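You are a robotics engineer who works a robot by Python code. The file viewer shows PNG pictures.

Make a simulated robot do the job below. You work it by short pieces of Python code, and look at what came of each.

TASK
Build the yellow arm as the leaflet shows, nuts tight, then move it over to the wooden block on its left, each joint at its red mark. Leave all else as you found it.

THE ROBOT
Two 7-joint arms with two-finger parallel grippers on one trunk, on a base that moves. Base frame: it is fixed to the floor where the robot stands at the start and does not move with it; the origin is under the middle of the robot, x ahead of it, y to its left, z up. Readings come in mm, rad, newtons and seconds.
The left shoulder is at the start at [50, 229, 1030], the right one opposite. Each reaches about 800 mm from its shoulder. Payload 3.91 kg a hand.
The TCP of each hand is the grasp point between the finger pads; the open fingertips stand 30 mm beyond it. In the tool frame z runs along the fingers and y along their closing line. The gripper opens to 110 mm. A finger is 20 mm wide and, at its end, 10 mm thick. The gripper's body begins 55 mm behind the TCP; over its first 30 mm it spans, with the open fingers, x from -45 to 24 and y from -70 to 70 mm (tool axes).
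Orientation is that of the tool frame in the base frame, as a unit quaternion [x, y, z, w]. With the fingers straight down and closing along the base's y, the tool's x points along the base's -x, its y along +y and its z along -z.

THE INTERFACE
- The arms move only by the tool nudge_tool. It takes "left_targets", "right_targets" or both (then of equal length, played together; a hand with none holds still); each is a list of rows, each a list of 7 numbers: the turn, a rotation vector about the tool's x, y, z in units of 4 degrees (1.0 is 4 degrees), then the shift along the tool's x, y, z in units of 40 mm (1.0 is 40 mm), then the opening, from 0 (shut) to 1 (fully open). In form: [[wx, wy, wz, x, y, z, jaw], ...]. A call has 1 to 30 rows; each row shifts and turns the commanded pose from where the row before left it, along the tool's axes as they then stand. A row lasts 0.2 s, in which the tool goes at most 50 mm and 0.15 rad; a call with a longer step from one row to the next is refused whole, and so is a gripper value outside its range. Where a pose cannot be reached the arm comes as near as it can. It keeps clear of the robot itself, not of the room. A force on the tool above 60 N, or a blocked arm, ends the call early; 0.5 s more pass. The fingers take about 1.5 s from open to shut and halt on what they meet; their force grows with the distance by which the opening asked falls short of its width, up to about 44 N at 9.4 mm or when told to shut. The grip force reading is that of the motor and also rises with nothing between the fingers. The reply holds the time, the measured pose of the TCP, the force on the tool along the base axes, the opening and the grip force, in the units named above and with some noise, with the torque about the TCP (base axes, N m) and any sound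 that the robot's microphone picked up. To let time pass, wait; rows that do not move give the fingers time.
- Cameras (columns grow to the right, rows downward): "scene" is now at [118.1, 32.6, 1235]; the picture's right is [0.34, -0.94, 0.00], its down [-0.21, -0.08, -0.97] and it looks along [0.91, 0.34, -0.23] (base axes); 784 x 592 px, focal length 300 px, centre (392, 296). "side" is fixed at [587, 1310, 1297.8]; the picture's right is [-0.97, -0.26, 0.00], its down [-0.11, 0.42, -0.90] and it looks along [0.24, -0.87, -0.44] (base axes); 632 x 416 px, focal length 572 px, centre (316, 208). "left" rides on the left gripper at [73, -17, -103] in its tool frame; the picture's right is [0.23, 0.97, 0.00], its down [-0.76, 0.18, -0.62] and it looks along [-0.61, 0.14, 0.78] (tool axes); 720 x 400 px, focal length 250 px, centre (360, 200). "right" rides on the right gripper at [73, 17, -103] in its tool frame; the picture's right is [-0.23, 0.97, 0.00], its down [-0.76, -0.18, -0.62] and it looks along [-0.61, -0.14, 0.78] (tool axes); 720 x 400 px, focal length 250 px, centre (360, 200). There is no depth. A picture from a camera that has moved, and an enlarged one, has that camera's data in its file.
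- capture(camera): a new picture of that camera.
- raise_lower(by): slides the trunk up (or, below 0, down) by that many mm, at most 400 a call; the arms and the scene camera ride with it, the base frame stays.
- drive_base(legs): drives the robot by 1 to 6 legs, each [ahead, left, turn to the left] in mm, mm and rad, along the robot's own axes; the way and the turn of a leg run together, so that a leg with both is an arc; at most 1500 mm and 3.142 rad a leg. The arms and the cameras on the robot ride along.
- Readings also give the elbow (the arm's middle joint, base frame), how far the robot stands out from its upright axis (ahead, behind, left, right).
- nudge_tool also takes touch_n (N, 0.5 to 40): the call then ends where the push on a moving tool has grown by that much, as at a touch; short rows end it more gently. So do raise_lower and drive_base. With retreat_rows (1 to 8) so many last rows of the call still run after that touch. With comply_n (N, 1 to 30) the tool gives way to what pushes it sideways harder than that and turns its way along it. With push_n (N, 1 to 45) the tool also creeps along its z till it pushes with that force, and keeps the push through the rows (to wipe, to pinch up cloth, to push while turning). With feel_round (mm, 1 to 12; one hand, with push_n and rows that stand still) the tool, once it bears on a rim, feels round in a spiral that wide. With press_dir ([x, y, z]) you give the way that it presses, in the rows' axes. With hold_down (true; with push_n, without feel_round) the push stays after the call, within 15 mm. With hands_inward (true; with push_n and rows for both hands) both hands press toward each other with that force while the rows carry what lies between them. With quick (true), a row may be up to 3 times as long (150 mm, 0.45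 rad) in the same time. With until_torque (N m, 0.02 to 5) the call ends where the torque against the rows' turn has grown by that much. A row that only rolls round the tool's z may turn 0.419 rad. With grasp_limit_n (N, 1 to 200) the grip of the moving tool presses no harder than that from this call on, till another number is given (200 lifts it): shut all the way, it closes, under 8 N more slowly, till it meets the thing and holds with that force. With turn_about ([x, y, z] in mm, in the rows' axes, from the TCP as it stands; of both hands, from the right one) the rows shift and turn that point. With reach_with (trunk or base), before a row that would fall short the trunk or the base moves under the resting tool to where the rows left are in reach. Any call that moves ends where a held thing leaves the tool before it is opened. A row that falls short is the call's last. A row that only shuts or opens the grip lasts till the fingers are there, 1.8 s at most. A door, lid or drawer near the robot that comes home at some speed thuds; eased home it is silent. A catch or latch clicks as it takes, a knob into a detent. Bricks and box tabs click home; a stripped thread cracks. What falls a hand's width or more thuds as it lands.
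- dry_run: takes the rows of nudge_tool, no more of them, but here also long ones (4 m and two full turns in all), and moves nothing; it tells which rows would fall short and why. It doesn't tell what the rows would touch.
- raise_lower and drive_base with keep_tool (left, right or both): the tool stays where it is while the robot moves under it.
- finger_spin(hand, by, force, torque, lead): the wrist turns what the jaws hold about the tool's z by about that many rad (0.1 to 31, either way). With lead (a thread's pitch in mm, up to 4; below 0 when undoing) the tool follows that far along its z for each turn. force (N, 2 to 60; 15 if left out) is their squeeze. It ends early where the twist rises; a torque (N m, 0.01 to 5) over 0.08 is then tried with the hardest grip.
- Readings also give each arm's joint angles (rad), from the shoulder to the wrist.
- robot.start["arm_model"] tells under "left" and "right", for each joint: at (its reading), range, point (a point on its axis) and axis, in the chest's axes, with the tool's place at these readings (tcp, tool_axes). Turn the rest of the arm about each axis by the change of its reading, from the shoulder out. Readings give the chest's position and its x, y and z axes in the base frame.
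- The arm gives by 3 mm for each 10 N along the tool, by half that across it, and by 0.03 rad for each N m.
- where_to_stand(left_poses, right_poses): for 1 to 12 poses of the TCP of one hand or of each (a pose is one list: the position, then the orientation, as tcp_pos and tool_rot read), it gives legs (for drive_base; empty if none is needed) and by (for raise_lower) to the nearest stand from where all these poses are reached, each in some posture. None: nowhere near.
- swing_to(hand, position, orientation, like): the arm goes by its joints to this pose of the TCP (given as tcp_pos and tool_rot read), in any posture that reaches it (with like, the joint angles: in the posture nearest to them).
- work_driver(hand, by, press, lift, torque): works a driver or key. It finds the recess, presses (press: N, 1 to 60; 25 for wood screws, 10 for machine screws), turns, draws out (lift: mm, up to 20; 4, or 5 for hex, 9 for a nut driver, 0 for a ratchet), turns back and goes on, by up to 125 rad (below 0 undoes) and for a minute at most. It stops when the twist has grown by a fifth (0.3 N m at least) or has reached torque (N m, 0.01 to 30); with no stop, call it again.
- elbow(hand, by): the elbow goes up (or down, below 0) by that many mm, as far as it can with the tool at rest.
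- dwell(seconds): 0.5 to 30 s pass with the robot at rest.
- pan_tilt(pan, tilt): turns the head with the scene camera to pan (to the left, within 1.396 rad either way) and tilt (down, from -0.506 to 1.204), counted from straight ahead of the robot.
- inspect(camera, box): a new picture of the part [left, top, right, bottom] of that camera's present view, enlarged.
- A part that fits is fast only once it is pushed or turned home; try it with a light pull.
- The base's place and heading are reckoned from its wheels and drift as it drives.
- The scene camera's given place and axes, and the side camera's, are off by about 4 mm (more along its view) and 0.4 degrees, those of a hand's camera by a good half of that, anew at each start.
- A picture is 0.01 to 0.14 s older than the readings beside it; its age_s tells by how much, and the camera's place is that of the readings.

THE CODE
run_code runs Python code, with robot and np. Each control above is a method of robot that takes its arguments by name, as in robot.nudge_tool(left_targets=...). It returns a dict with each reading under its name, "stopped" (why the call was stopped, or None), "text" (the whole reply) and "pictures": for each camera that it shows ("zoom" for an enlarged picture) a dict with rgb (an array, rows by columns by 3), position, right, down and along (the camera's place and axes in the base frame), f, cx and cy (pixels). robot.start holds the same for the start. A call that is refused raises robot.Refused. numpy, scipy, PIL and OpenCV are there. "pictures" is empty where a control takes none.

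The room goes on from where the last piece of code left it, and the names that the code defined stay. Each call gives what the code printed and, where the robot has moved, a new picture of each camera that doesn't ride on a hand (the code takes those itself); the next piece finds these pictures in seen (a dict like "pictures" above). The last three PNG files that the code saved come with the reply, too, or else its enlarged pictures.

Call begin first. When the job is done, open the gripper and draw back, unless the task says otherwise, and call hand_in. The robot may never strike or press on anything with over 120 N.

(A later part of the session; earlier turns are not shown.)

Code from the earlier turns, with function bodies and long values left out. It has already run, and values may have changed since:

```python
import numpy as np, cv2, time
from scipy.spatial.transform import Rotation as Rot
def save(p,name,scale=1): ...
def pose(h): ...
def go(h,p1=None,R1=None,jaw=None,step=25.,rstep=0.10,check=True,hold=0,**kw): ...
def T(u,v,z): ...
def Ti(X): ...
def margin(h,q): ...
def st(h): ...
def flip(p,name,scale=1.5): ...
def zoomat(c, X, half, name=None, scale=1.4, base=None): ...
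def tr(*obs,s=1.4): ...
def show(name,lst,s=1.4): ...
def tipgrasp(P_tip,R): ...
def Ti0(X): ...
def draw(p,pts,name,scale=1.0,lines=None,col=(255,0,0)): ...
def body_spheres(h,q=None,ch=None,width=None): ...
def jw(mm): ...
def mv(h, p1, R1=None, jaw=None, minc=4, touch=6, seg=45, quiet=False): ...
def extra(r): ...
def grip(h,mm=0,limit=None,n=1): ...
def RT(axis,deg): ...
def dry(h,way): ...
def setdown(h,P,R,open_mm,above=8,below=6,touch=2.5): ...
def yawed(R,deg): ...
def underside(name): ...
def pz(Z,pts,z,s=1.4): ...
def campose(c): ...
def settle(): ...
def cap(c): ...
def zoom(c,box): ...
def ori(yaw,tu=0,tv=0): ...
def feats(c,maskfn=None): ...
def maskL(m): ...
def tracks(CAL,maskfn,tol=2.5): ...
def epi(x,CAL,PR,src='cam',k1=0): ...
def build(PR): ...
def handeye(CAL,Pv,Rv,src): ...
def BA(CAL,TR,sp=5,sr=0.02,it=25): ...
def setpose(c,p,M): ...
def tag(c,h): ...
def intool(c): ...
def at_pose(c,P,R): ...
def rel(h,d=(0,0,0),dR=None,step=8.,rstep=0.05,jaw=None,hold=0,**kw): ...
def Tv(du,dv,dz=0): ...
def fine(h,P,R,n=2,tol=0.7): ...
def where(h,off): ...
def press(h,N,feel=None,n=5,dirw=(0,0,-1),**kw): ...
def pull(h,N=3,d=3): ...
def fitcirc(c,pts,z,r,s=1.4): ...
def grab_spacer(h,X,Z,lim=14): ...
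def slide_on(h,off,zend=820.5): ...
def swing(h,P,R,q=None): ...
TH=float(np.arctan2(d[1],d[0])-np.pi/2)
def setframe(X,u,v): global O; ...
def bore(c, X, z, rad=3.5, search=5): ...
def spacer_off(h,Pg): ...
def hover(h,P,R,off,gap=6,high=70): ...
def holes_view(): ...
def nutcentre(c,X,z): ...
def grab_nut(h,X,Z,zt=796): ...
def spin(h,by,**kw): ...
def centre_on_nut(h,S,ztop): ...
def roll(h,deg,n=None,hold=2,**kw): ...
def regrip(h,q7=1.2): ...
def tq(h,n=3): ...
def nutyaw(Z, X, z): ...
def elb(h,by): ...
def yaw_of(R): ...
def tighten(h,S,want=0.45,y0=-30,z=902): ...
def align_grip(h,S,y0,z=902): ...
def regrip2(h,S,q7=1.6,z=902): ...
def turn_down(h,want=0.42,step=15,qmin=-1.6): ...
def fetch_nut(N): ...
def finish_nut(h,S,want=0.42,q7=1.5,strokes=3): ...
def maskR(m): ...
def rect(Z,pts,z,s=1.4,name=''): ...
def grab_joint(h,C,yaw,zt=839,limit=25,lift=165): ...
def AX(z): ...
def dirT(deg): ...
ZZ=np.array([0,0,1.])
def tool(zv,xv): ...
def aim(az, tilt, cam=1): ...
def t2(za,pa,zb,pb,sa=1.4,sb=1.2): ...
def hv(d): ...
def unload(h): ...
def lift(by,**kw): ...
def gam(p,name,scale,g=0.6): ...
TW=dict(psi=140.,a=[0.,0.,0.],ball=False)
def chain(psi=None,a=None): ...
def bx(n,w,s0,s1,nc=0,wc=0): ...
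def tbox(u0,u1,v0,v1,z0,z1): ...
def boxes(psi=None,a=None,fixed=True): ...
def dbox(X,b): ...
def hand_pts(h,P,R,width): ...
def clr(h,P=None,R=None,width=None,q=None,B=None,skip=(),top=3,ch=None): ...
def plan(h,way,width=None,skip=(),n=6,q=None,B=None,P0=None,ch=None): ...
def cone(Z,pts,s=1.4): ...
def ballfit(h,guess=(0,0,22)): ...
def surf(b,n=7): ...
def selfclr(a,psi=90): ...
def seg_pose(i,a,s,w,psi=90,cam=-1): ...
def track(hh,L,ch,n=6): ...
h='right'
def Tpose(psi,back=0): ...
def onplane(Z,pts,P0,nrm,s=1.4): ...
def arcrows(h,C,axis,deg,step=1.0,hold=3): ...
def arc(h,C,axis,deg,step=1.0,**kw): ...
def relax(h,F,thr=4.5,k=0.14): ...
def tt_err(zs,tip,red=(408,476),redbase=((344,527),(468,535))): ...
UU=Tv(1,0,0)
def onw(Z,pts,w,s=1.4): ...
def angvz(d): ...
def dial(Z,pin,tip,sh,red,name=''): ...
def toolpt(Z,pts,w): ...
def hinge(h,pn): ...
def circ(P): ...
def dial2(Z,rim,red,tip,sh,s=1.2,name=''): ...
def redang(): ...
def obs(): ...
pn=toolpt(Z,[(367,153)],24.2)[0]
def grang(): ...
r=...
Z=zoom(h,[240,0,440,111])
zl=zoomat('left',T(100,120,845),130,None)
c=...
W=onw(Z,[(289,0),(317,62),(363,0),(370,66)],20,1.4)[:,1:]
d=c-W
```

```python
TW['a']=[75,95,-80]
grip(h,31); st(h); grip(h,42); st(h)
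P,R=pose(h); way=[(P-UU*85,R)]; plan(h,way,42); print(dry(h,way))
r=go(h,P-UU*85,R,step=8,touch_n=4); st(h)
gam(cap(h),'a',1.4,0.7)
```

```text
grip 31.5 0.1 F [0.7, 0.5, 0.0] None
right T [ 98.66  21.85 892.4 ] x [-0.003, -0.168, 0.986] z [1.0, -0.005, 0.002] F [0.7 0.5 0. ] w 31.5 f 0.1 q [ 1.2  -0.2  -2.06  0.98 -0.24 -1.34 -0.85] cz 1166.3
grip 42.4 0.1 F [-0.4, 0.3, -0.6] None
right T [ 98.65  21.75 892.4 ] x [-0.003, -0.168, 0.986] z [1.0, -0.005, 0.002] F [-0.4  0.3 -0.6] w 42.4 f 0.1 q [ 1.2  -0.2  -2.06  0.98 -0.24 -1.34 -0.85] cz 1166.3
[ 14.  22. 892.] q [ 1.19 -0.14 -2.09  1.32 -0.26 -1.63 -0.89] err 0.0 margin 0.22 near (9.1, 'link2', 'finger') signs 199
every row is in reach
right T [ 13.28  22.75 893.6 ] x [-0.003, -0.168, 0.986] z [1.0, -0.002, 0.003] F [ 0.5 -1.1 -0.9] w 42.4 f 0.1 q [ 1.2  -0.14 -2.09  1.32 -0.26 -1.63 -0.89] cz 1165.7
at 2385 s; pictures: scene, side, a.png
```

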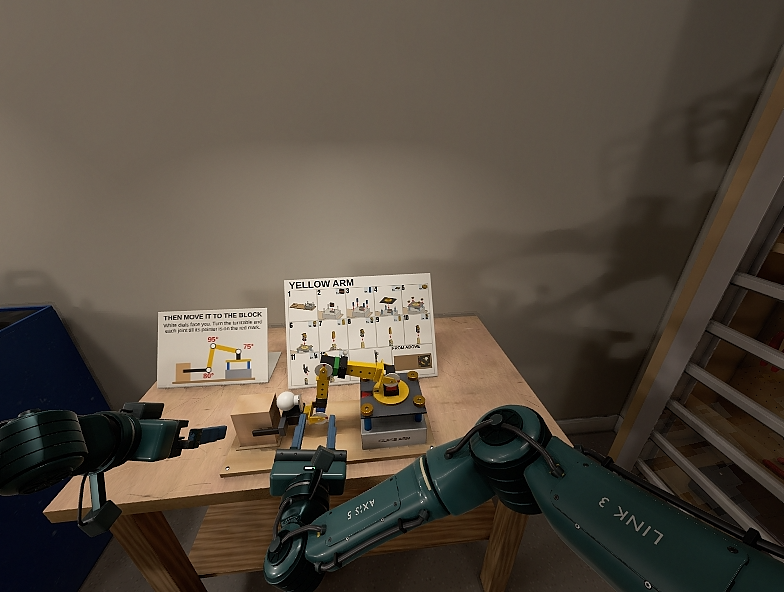

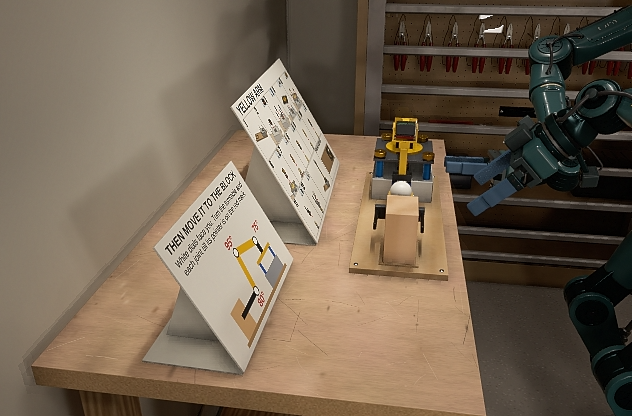

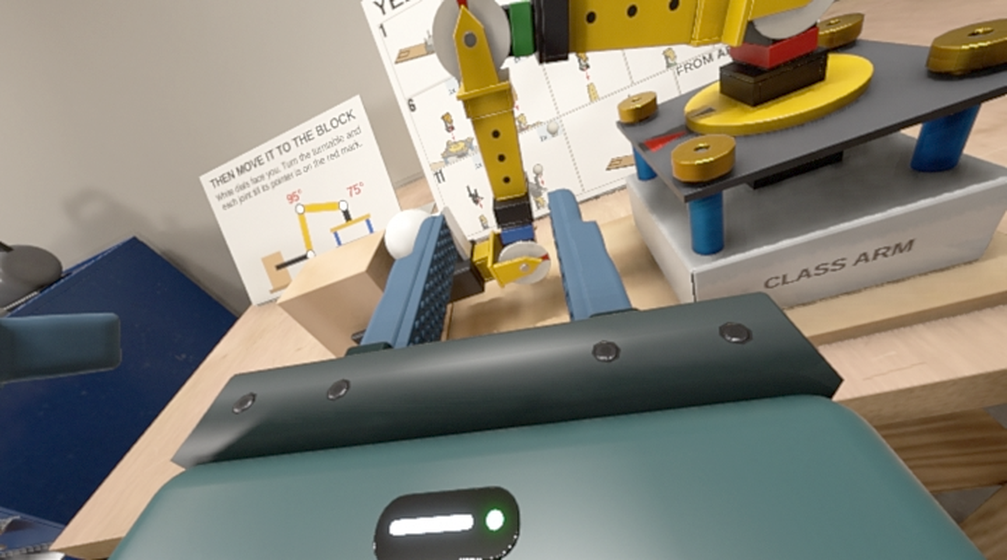

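```python
P,R=pose(h)
Rv=tool(UU,ZZ)
way=[(T(-30,10,900),R),(T(-50,-30,905),Rv)]
plan(h,way,110); print(dry(h,way))
for P1,R1 in way: r=go(h,P1,R1,jaw=1.0,step=12,touch_n=5)
st(h); robot.dwell(seconds=5)
C=chain()
c0=cap(h)
Zr=zoomat(h,C[1][0]-UU*20,60,None,base=c0); Zg=zoomat(h,C[2][0]-UU*20,60,None,base=c0); Zb=zoomat(h,C[3][0]-UU*20,60,None,base=c0)
gam(Zr,'a',1.4,0.7); gam(Zg,'b',1.4,0.7); gam(Zb,'c',1.4,0.7)
```

```text
[-30.  10. 900.] q [ 1.2  -0.1  -2.11  1.52 -0.27 -1.78 -0.91] err 0.0 margin 0.22 near (24.6, 'base', 'finger') signs 268
[-50. -30. 905.] q [ 1.26 -0.01 -2.18  1.71 -0.26 -1.88 -1.02] err 0.0 margin 0.13 near (58.8, 'base', 'finger') signs 307
every row is in reach
right T [-49.78 -28.73 903.1 ] x [0.003, -0.003, 1.0] z [1.0, 0.002, -0.003] F [-0.3  0.4 -0.4] w 109.7 f 0.1 q [ 1.24  0.01 -2.15  1.7  -0.29 -1.87 -1.05] cz 1166.0
at 2395 s; pictures: scene, side, a.png, b.png, c.png
```

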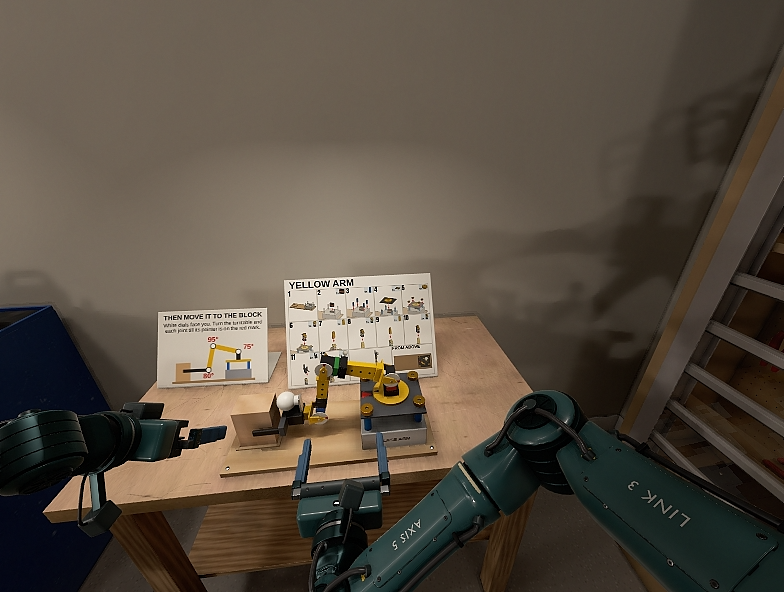

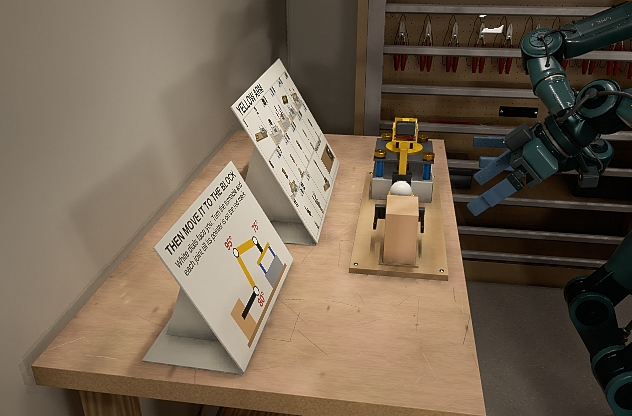

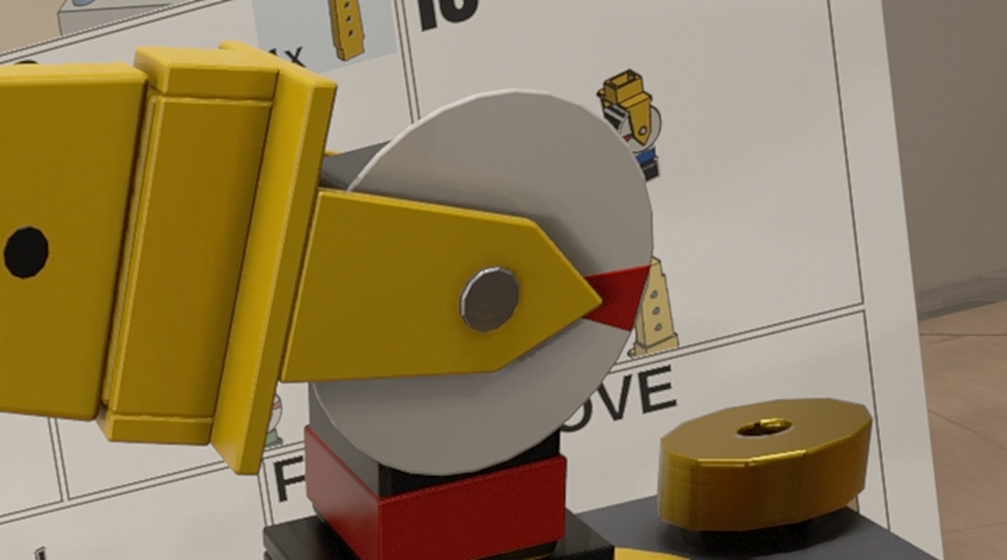

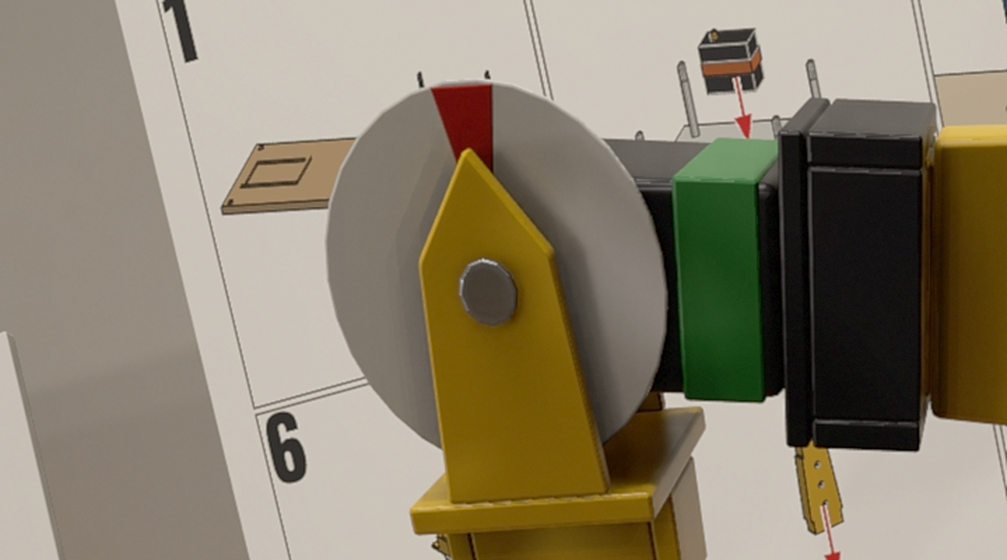

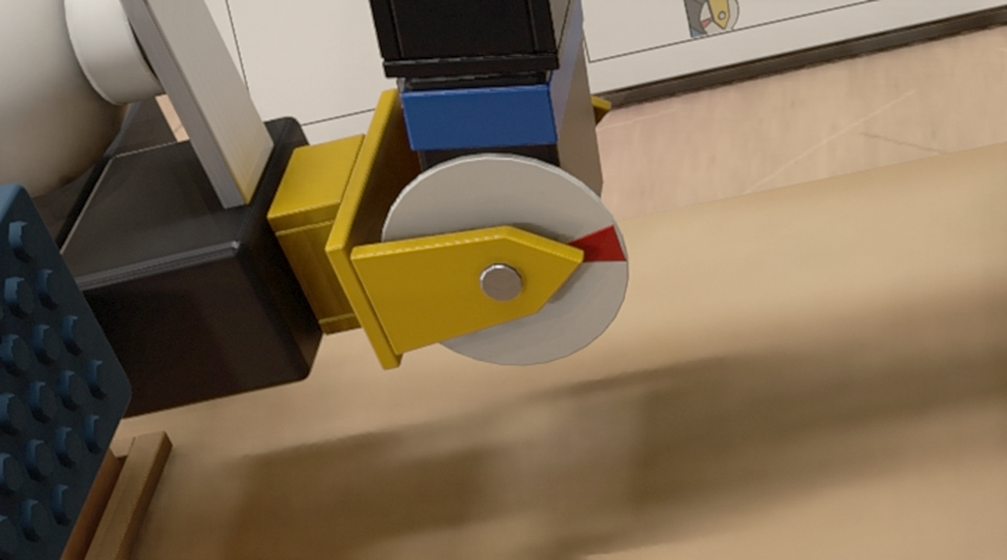

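```python
dial2(Zr,[(400,138),(465,98),(540,91),(605,120),(650,205),(590,398),(520,452),(440,474),(350,442),(320,400)],[(649,264),(629,331)],(603,298),[(533,222),(500,369)],1.4,'red')
dial2(Zg,[(328,230),(345,152),(400,96),(540,96),(610,150),(660,245),(662,350),(630,420),(400,418),(350,330)],[(431,88),(493,84)],(468,150),[(419,262),(553,250)],1.4,'green')
dial2(Zb,[(385,225),(420,177),(490,156),(560,168),(605,208),(628,275),(605,328),(530,365),(460,355)],[(612,225),(626,260)],(583,260),[(509,235),(535,314)],1.4,'blue')
zs=zoomat('side',AX(880),30,'a',1.4)
zt=zoomat(h,AX(875)+Tv(0,45,0),70,None); gam(zt,'b',1.4,0.7)
zc=zoomat('scene',T(119,0,870),130,None); gam(zc,'c',1.4,0.8)
```

```text
red centre [-122.7  918.2] r 17.8 mark 75.1 pointer 76.4 to go -1.2
green centre [ 11.5 954.7] r 17.5 mark 170.7 pointer 169.4 to go 1.3
blue centre [ 32.7 827.9] r 17.7 mark 89.3 pointer 93.0 to go -3.7
at 2395 s; pictures: a.png, b.png, c.png
```

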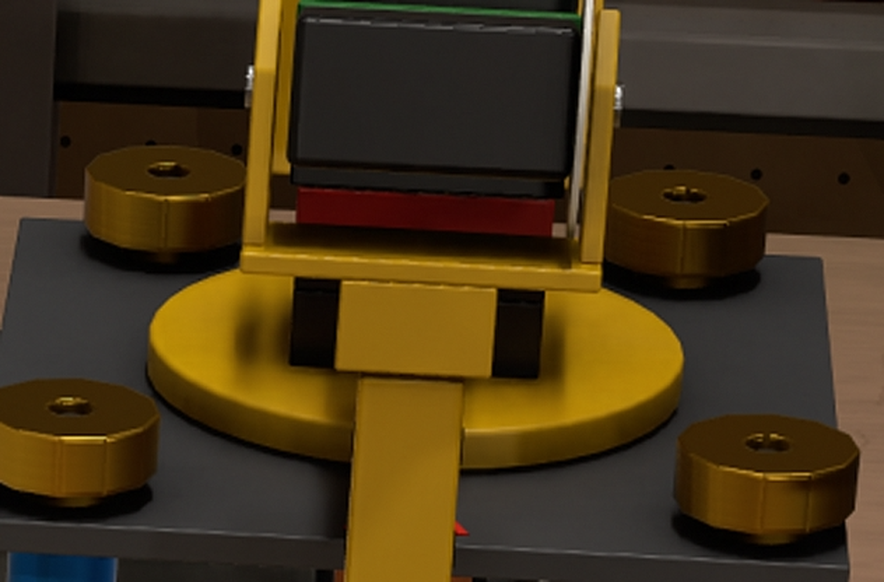

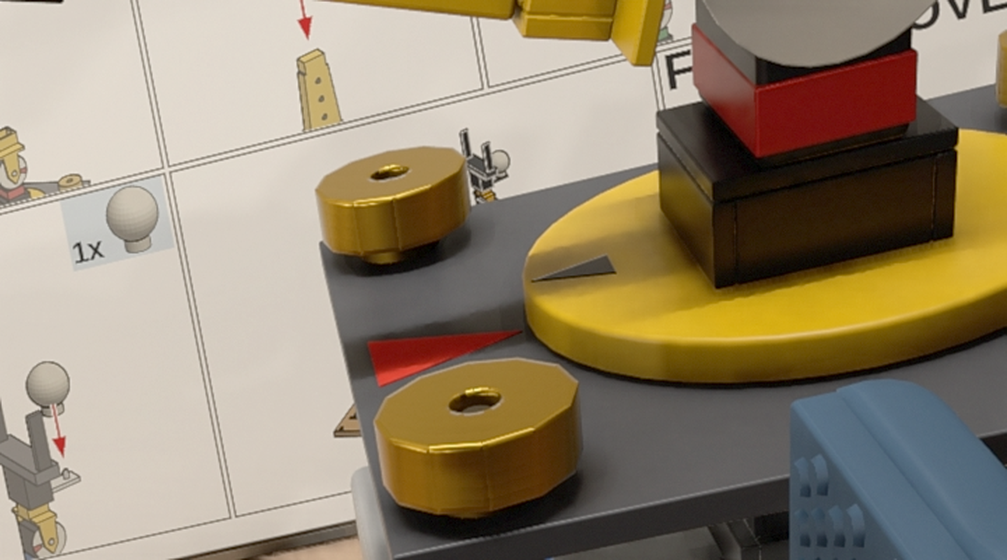

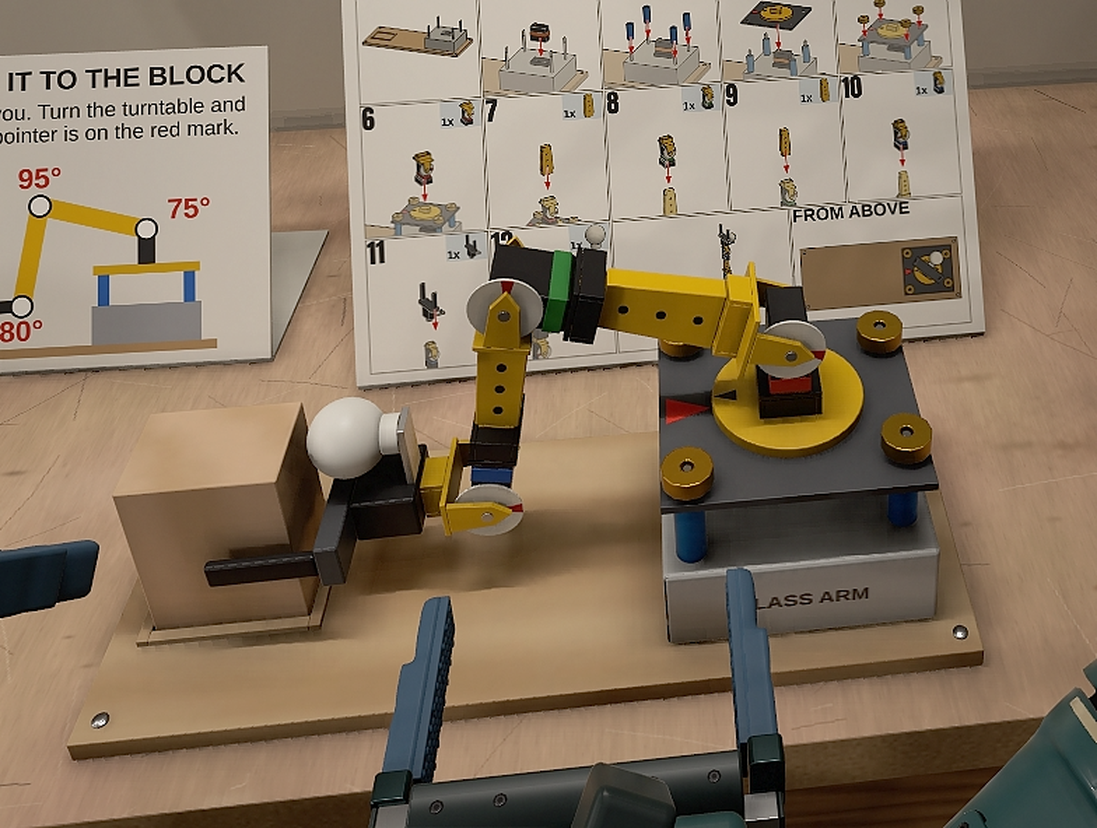

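```python
wr=[(T(-70,-190,960),tool(UU*np.cos(0.35)-ZZ*np.sin(0.35),ZZ*np.cos(0.35)+UU*np.sin(0.35)))]
plan(h,wr,110); print(dry(h,wr))
r=go(h,*wr[0],step=15,touch_n=6); st(h)
wl=[(T(-50,150,920),aim(0,45,-1)),(T(-45,45,865),aim(0,48,-1))]
plan('left',wl,110); print(dry('left',wl))
```

```text
[ -70. -190.  960.] q [ 1.52  0.62 -2.12  2.34 -0.04 -1.66 -1.13] err 0.0 margin 0.14 near (82.1, 'base', 'finger') signs 331
every row is in reach
right T [ -70.05 -189.76  961.4 ] x [0.336, -0.005, 0.942] z [0.942, -0.0, -0.336] F [-0.7 -0.1 -1.1] w 109.7 f 0.1 q [ 1.46  0.65 -2.06  2.34 -0.08 -1.67 -1.19] cz 1165.7
[-50. 150. 920.] q [ 1.12  1.06 -1.5   2.27  0.42 -1.25  1.39] err 0.0 margin 0.25 near (108.7, 'block', 'finger') signs 319
[-45.  45. 865.] q [ 1.01  0.67 -1.58  2.08  0.17 -1.42  1.55] err 0.0 margin 0.27 near (68.2, 'table', 'finger') signs 305
every row is in reach
at 2402 s; pictures: scene, side
```

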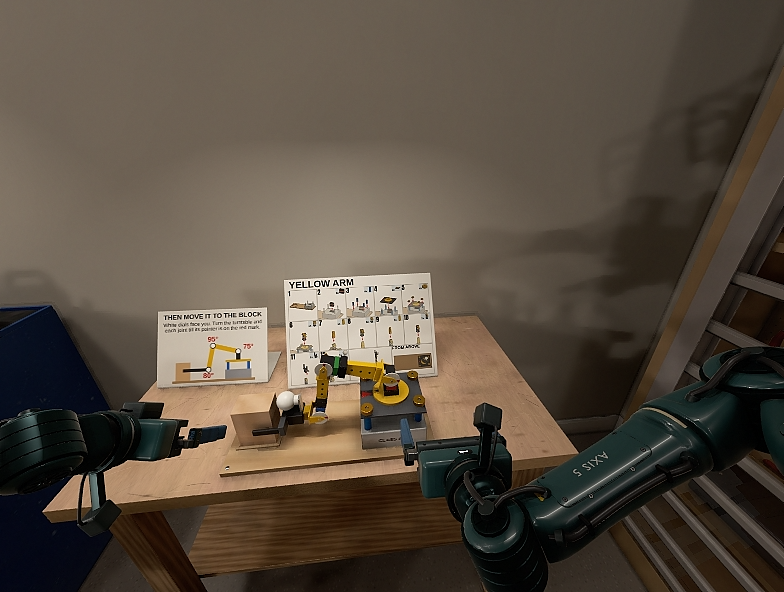

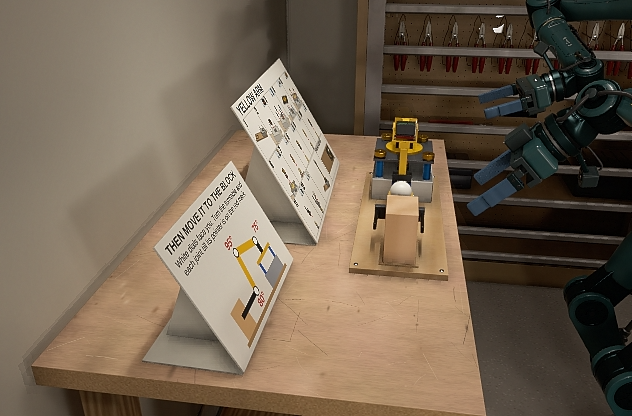

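```python
for P1,R1 in wl:
    r=go('left',P1,R1,step=15,touch_n=5)
    if r['stopped']: break
st('left'); c0=cap('left'); print(Ti(c0['position']))
Zb=zoomat('left',C[3][0]-UU*20,45,None,base=c0); gam(Zb,'a',1.4,0.7)
Zb2=zoomat('left',C[3][0]-UU*20+Tv(0,60,15),130,None,base=c0); gam(Zb2,'b',1.4,0.7)
```

```text
left T [-44.06  45.41 865.8 ] x [-0.669, 0.0, -0.743] z [0.743, 0.003, -0.669] F [ 0.5 -0.6 -0.3] w 110.2 f 0.0 q [ 0.99  0.66 -1.57  2.08  0.16 -1.42  1.54] cz 1167.4
[-169.14   27.04  879.89]
at 2411 s; pictures: scene, side, a.png, b.png
```

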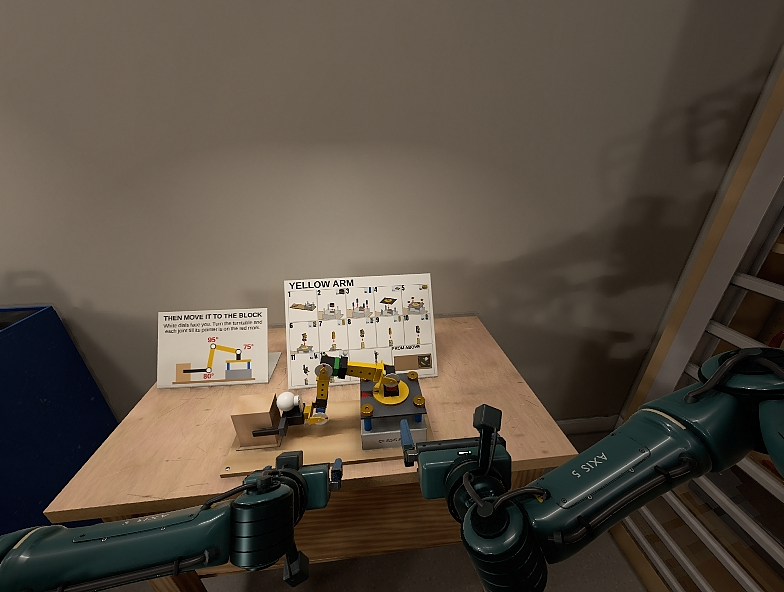

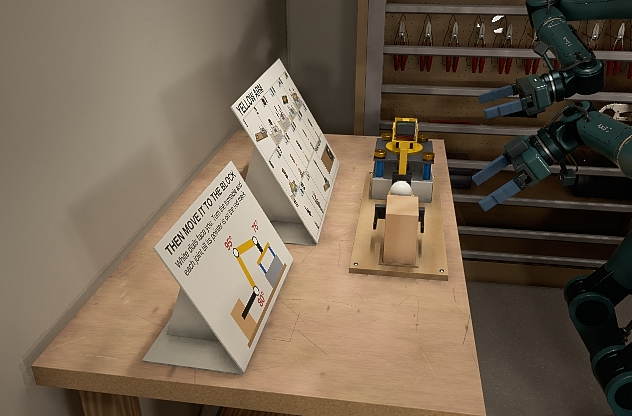

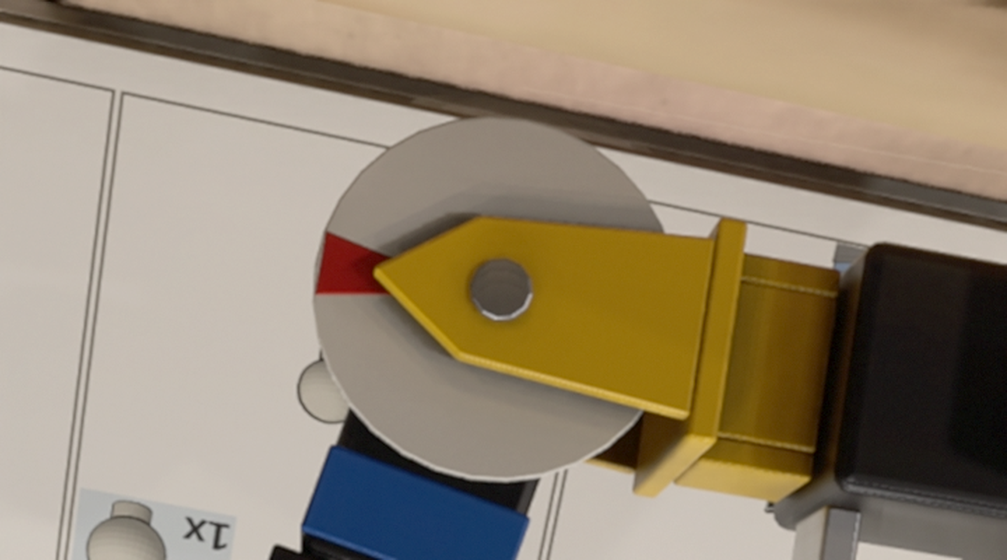

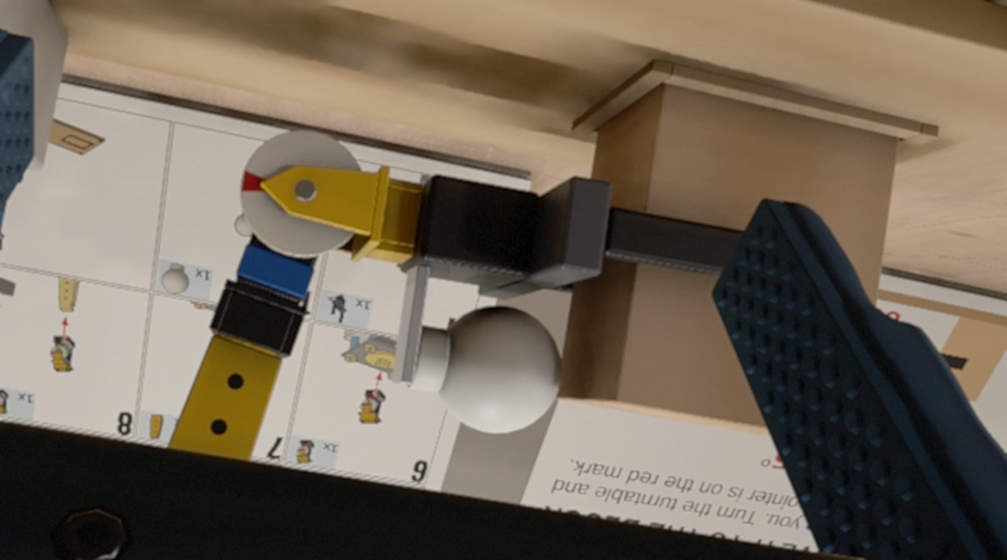

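```python
dial2(Zb,[(314,290),(340,200),(400,141),(490,116),(580,140),(645,200),(600,447),(500,480),(400,453),(340,390)],[(326,231),(316,294)],(374,272),[(479,215),(457,356)],1.4,'blue')
m=Ti(onplane(zt,[(523,332),(368,342),(379,387)],AX(868.6),ZZ,1.4)); print(m)
for zz in (868.6,870,874.6,876,880):
    print(zz, np.round(Ti(onplane(zt,[(523,332),(368,342),(379,387),(531,281),(608,256),(615,274)],AX(zz),ZZ,1.4))[:,:2],1).tolist())
wl=[(T(-70,170,940),aim(0,45,-1)),(T(-80,230,990),aim(0,45,-1))]
plan('left',wl,110); print(dry('left',wl))
for P1,R1 in wl:
    r=go('left',P1,R1,step=15,touch_n=6)
    if r['stopped']: break
st('left'); robot.dwell(seconds=8)
zc=zoomat('scene',T(119,0,870),130,None); gam(zc,'c',1.2,0.8)
zs=zoomat('side',T(119,100,850),70,'b',1.4)
```

```text
blue centre [ 33.1 827. ] r 17.5 mark 89.9 pointer 93.3 to go -3.4
[[113.85 -81.88 868.6 ]
 [123.33 -59.62 868.6 ]
 [105.36 -59.43 868.6 ]]
868.6 [[113.9, -81.9], [123.3, -59.6], [105.4, -59.4], [133.2, -86.4], [136.4, -98.9], [128.4, -98.4]]
870 [[110.4, -81.4], [119.7, -59.5], [102.0, -59.3], [129.5, -85.9], [132.6, -98.3], [124.7, -97.7]]
874.6 [[99.0, -79.9], [107.9, -58.9], [91.0, -58.7], [117.3, -84.2], [120.3, -96.0], [112.7, -95.5]]
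876 [[95.5, -79.5], [104.3, -58.8], [87.6, -58.6], [113.5, -83.7], [116.5, -95.4], [109.0, -94.9]]
880 [[85.6, -78.2], [94.1, -58.3], [78.0, -58.1], [102.9, -82.2], [105.7, -93.4], [98.5, -92.9]]
[-70. 170. 940.] q [ 1.12  1.17 -1.46  2.36  0.46 -1.24  1.37] err 0.0 margin 0.15 near (81.5, 'table', 'finger') signs 313
[-80. 230. 990.] q [ 1.22  1.43 -1.38  2.41  0.7  -1.11  1.18] err 0.0 margin 0.1 near (152.6, 'bar', 'finger') signs 363
every row is in reach
left T [-80.21 229.2  989.1 ] x [-0.707, -0.005, -0.707] z [0.707, -0.001, -0.707] F [0.4 0.5 0.1] w 110.2 f 0.0 q [ 1.19  1.43 -1.34  2.4   0.71 -1.11  1.17] cz 1165.3
at 2429 s; pictures: scene, side, c.png, b.png
```

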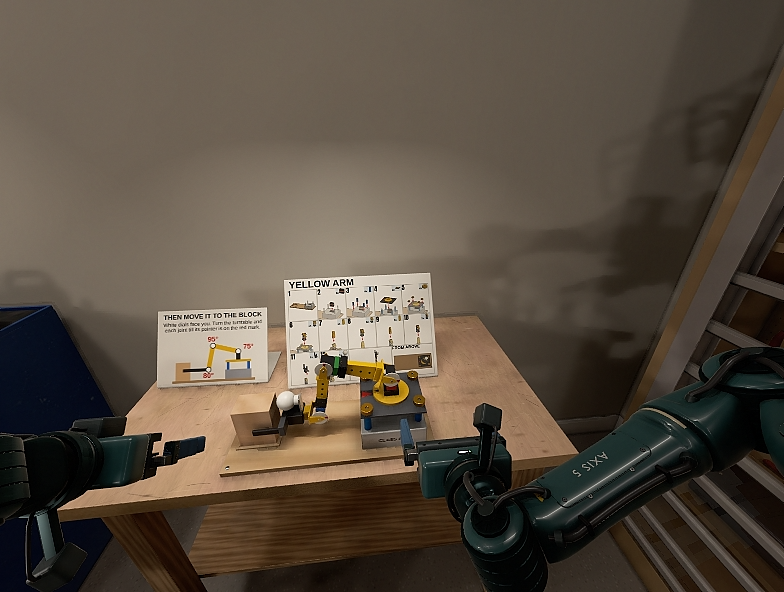

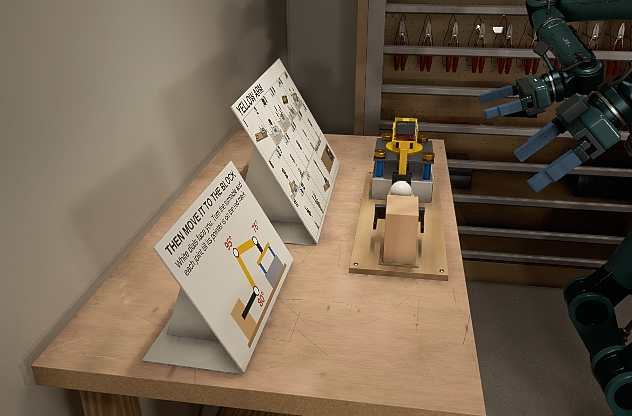

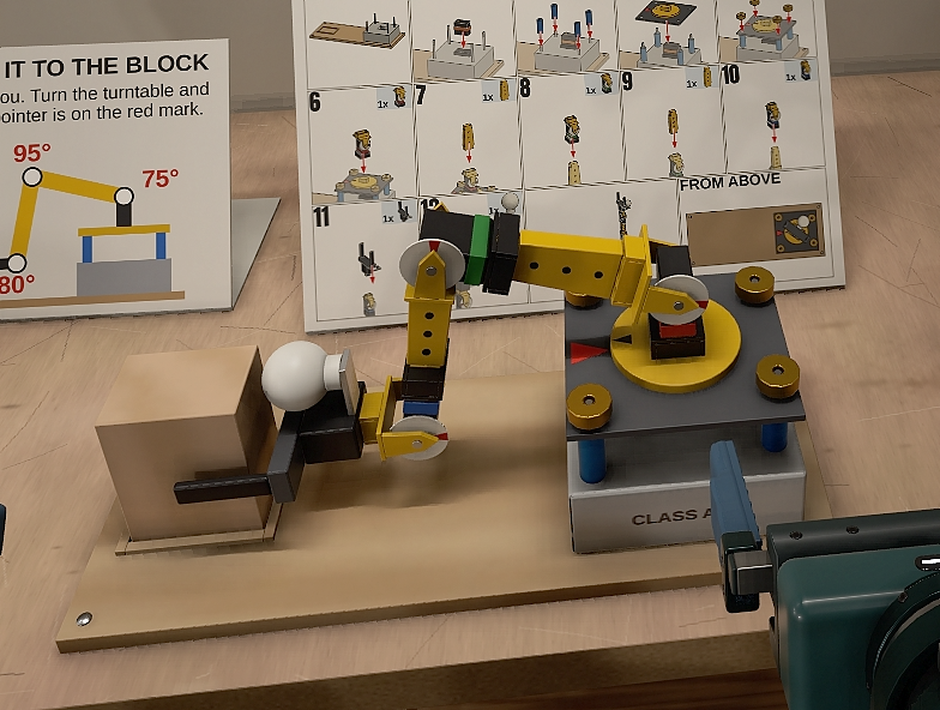

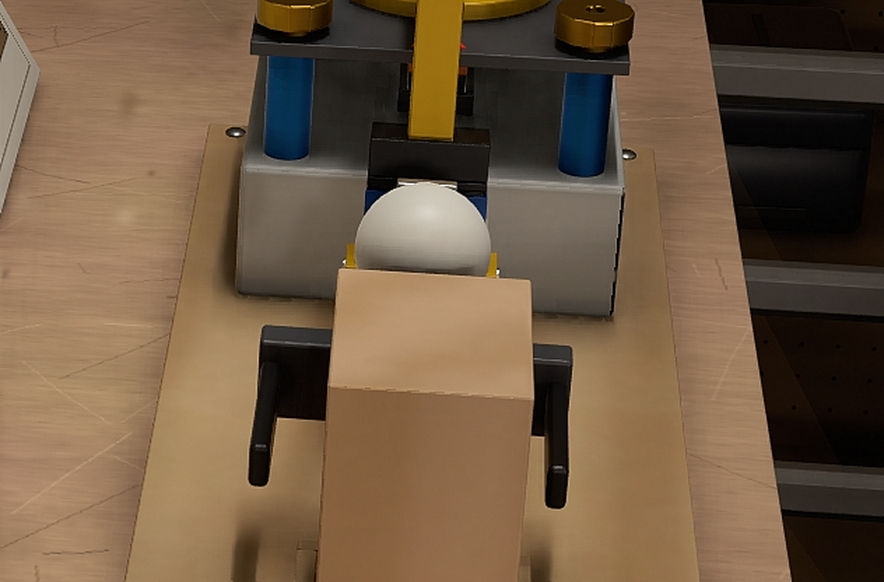

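```python
e=onw(Zb2,[(612,208),(745,230),(608,250),(722,270)],43); print(e, angvz(e[1]-e[0]), angvz(e[3]-e[2]))
e=onw(Zb,[(374,272),(479,215),(712,238),(460,352),(688,409)],23); p=onw(Zb,[(501,289)],24.2)[0]; print(e,p)
print('tip-pin',angvz(p-e[0]),'edges',angvz(e[2]-e[1]),angvz(e[4]-e[3]),'base',angvz((e[2]+e[4])/2-e[0]))
A1=zoom('scene',[255,345,425,445]); B1=zoomat('side',T(119,100,850),50,None)
for i in range(2): robot.dwell(seconds=30)
A2=zoom('scene',[255,345,425,445]); B2=zoomat('side',T(119,100,850),50,None)
import cv2
for X,Y,n in ((A1,A2,'a'),(B1,B2,'b')):
    g1=cv2.cvtColor(X['rgb'],cv2.COLOR_RGB2GRAY); g2=cv2.cvtColor(Y['rgb'],cv2.COLOR_RGB2GRAY)
    save(np.dstack([g1,g2,g2]),n,1.3)
```

```text
[[ 76.45 113.92 819.09]
 [ 76.45 152.35 817.58]
 [ 76.45 114.62 830.46]
 [ 76.45 147.43 829.7 ]] 92.244857069768 91.32450885234104
[[ 96.45  21.29 827.41]
 [ 96.45  30.03 820.05]
 [ 96.45  52.35 817.7 ]
 [ 96.45  30.55 833.33]
 [ 96.45  52.88 834.5 ]] [ 95.25  33.28 826.87]
tip-pin 92.61497684212299 edges 95.99927133861532 87.00333184680191 base 92.39750491893744
at 2489 s; pictures: scene, side, a.png, b.png
```

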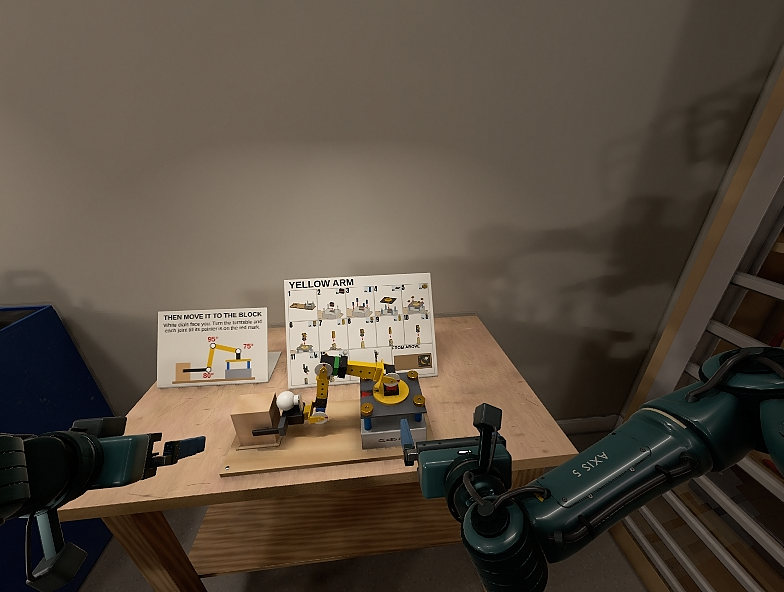

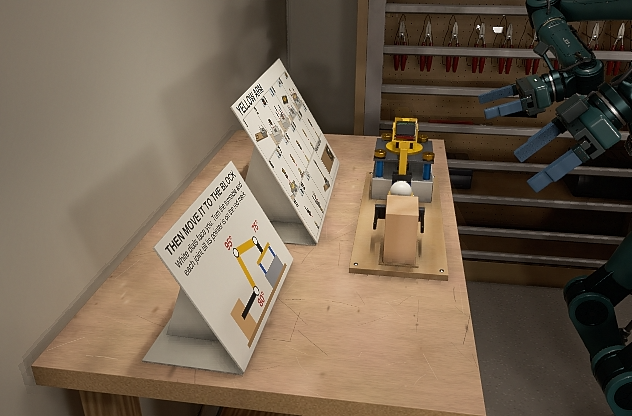

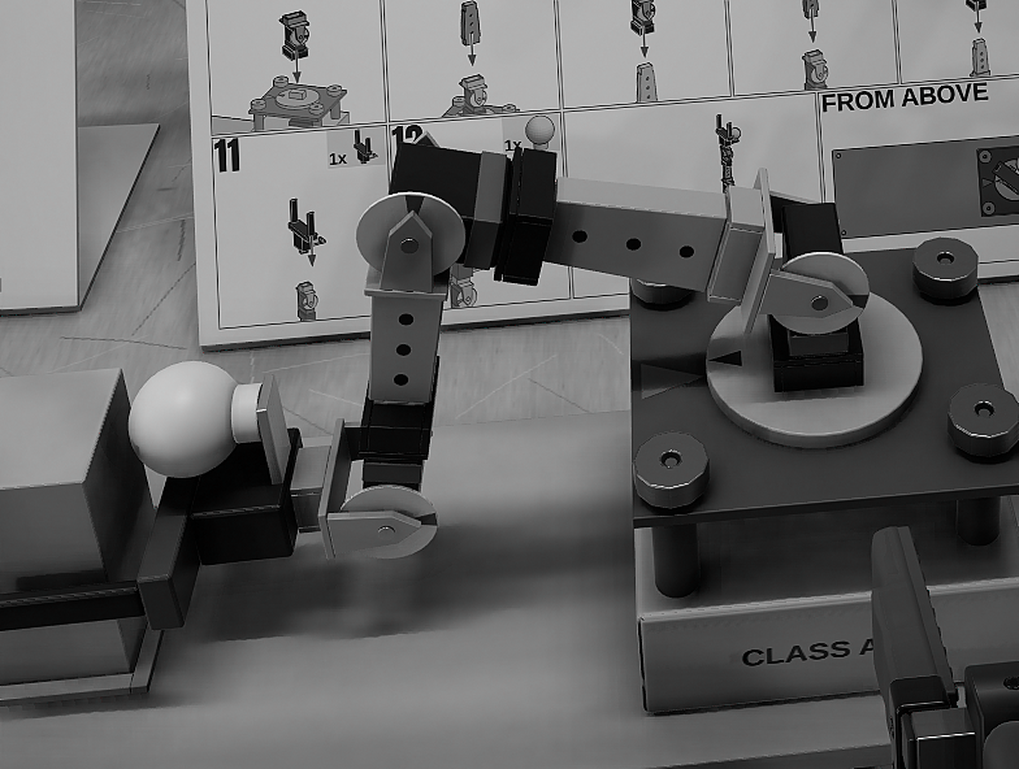

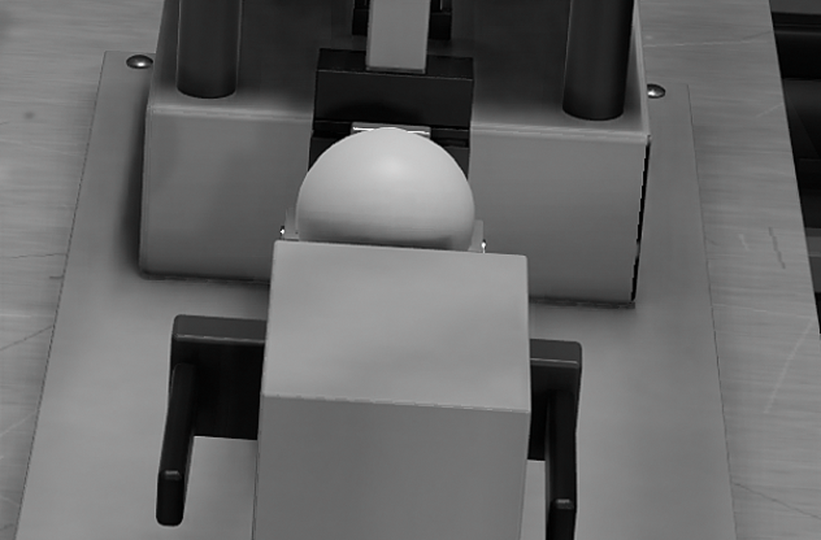

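Request:
hand_in()

```text
Handed in.
```

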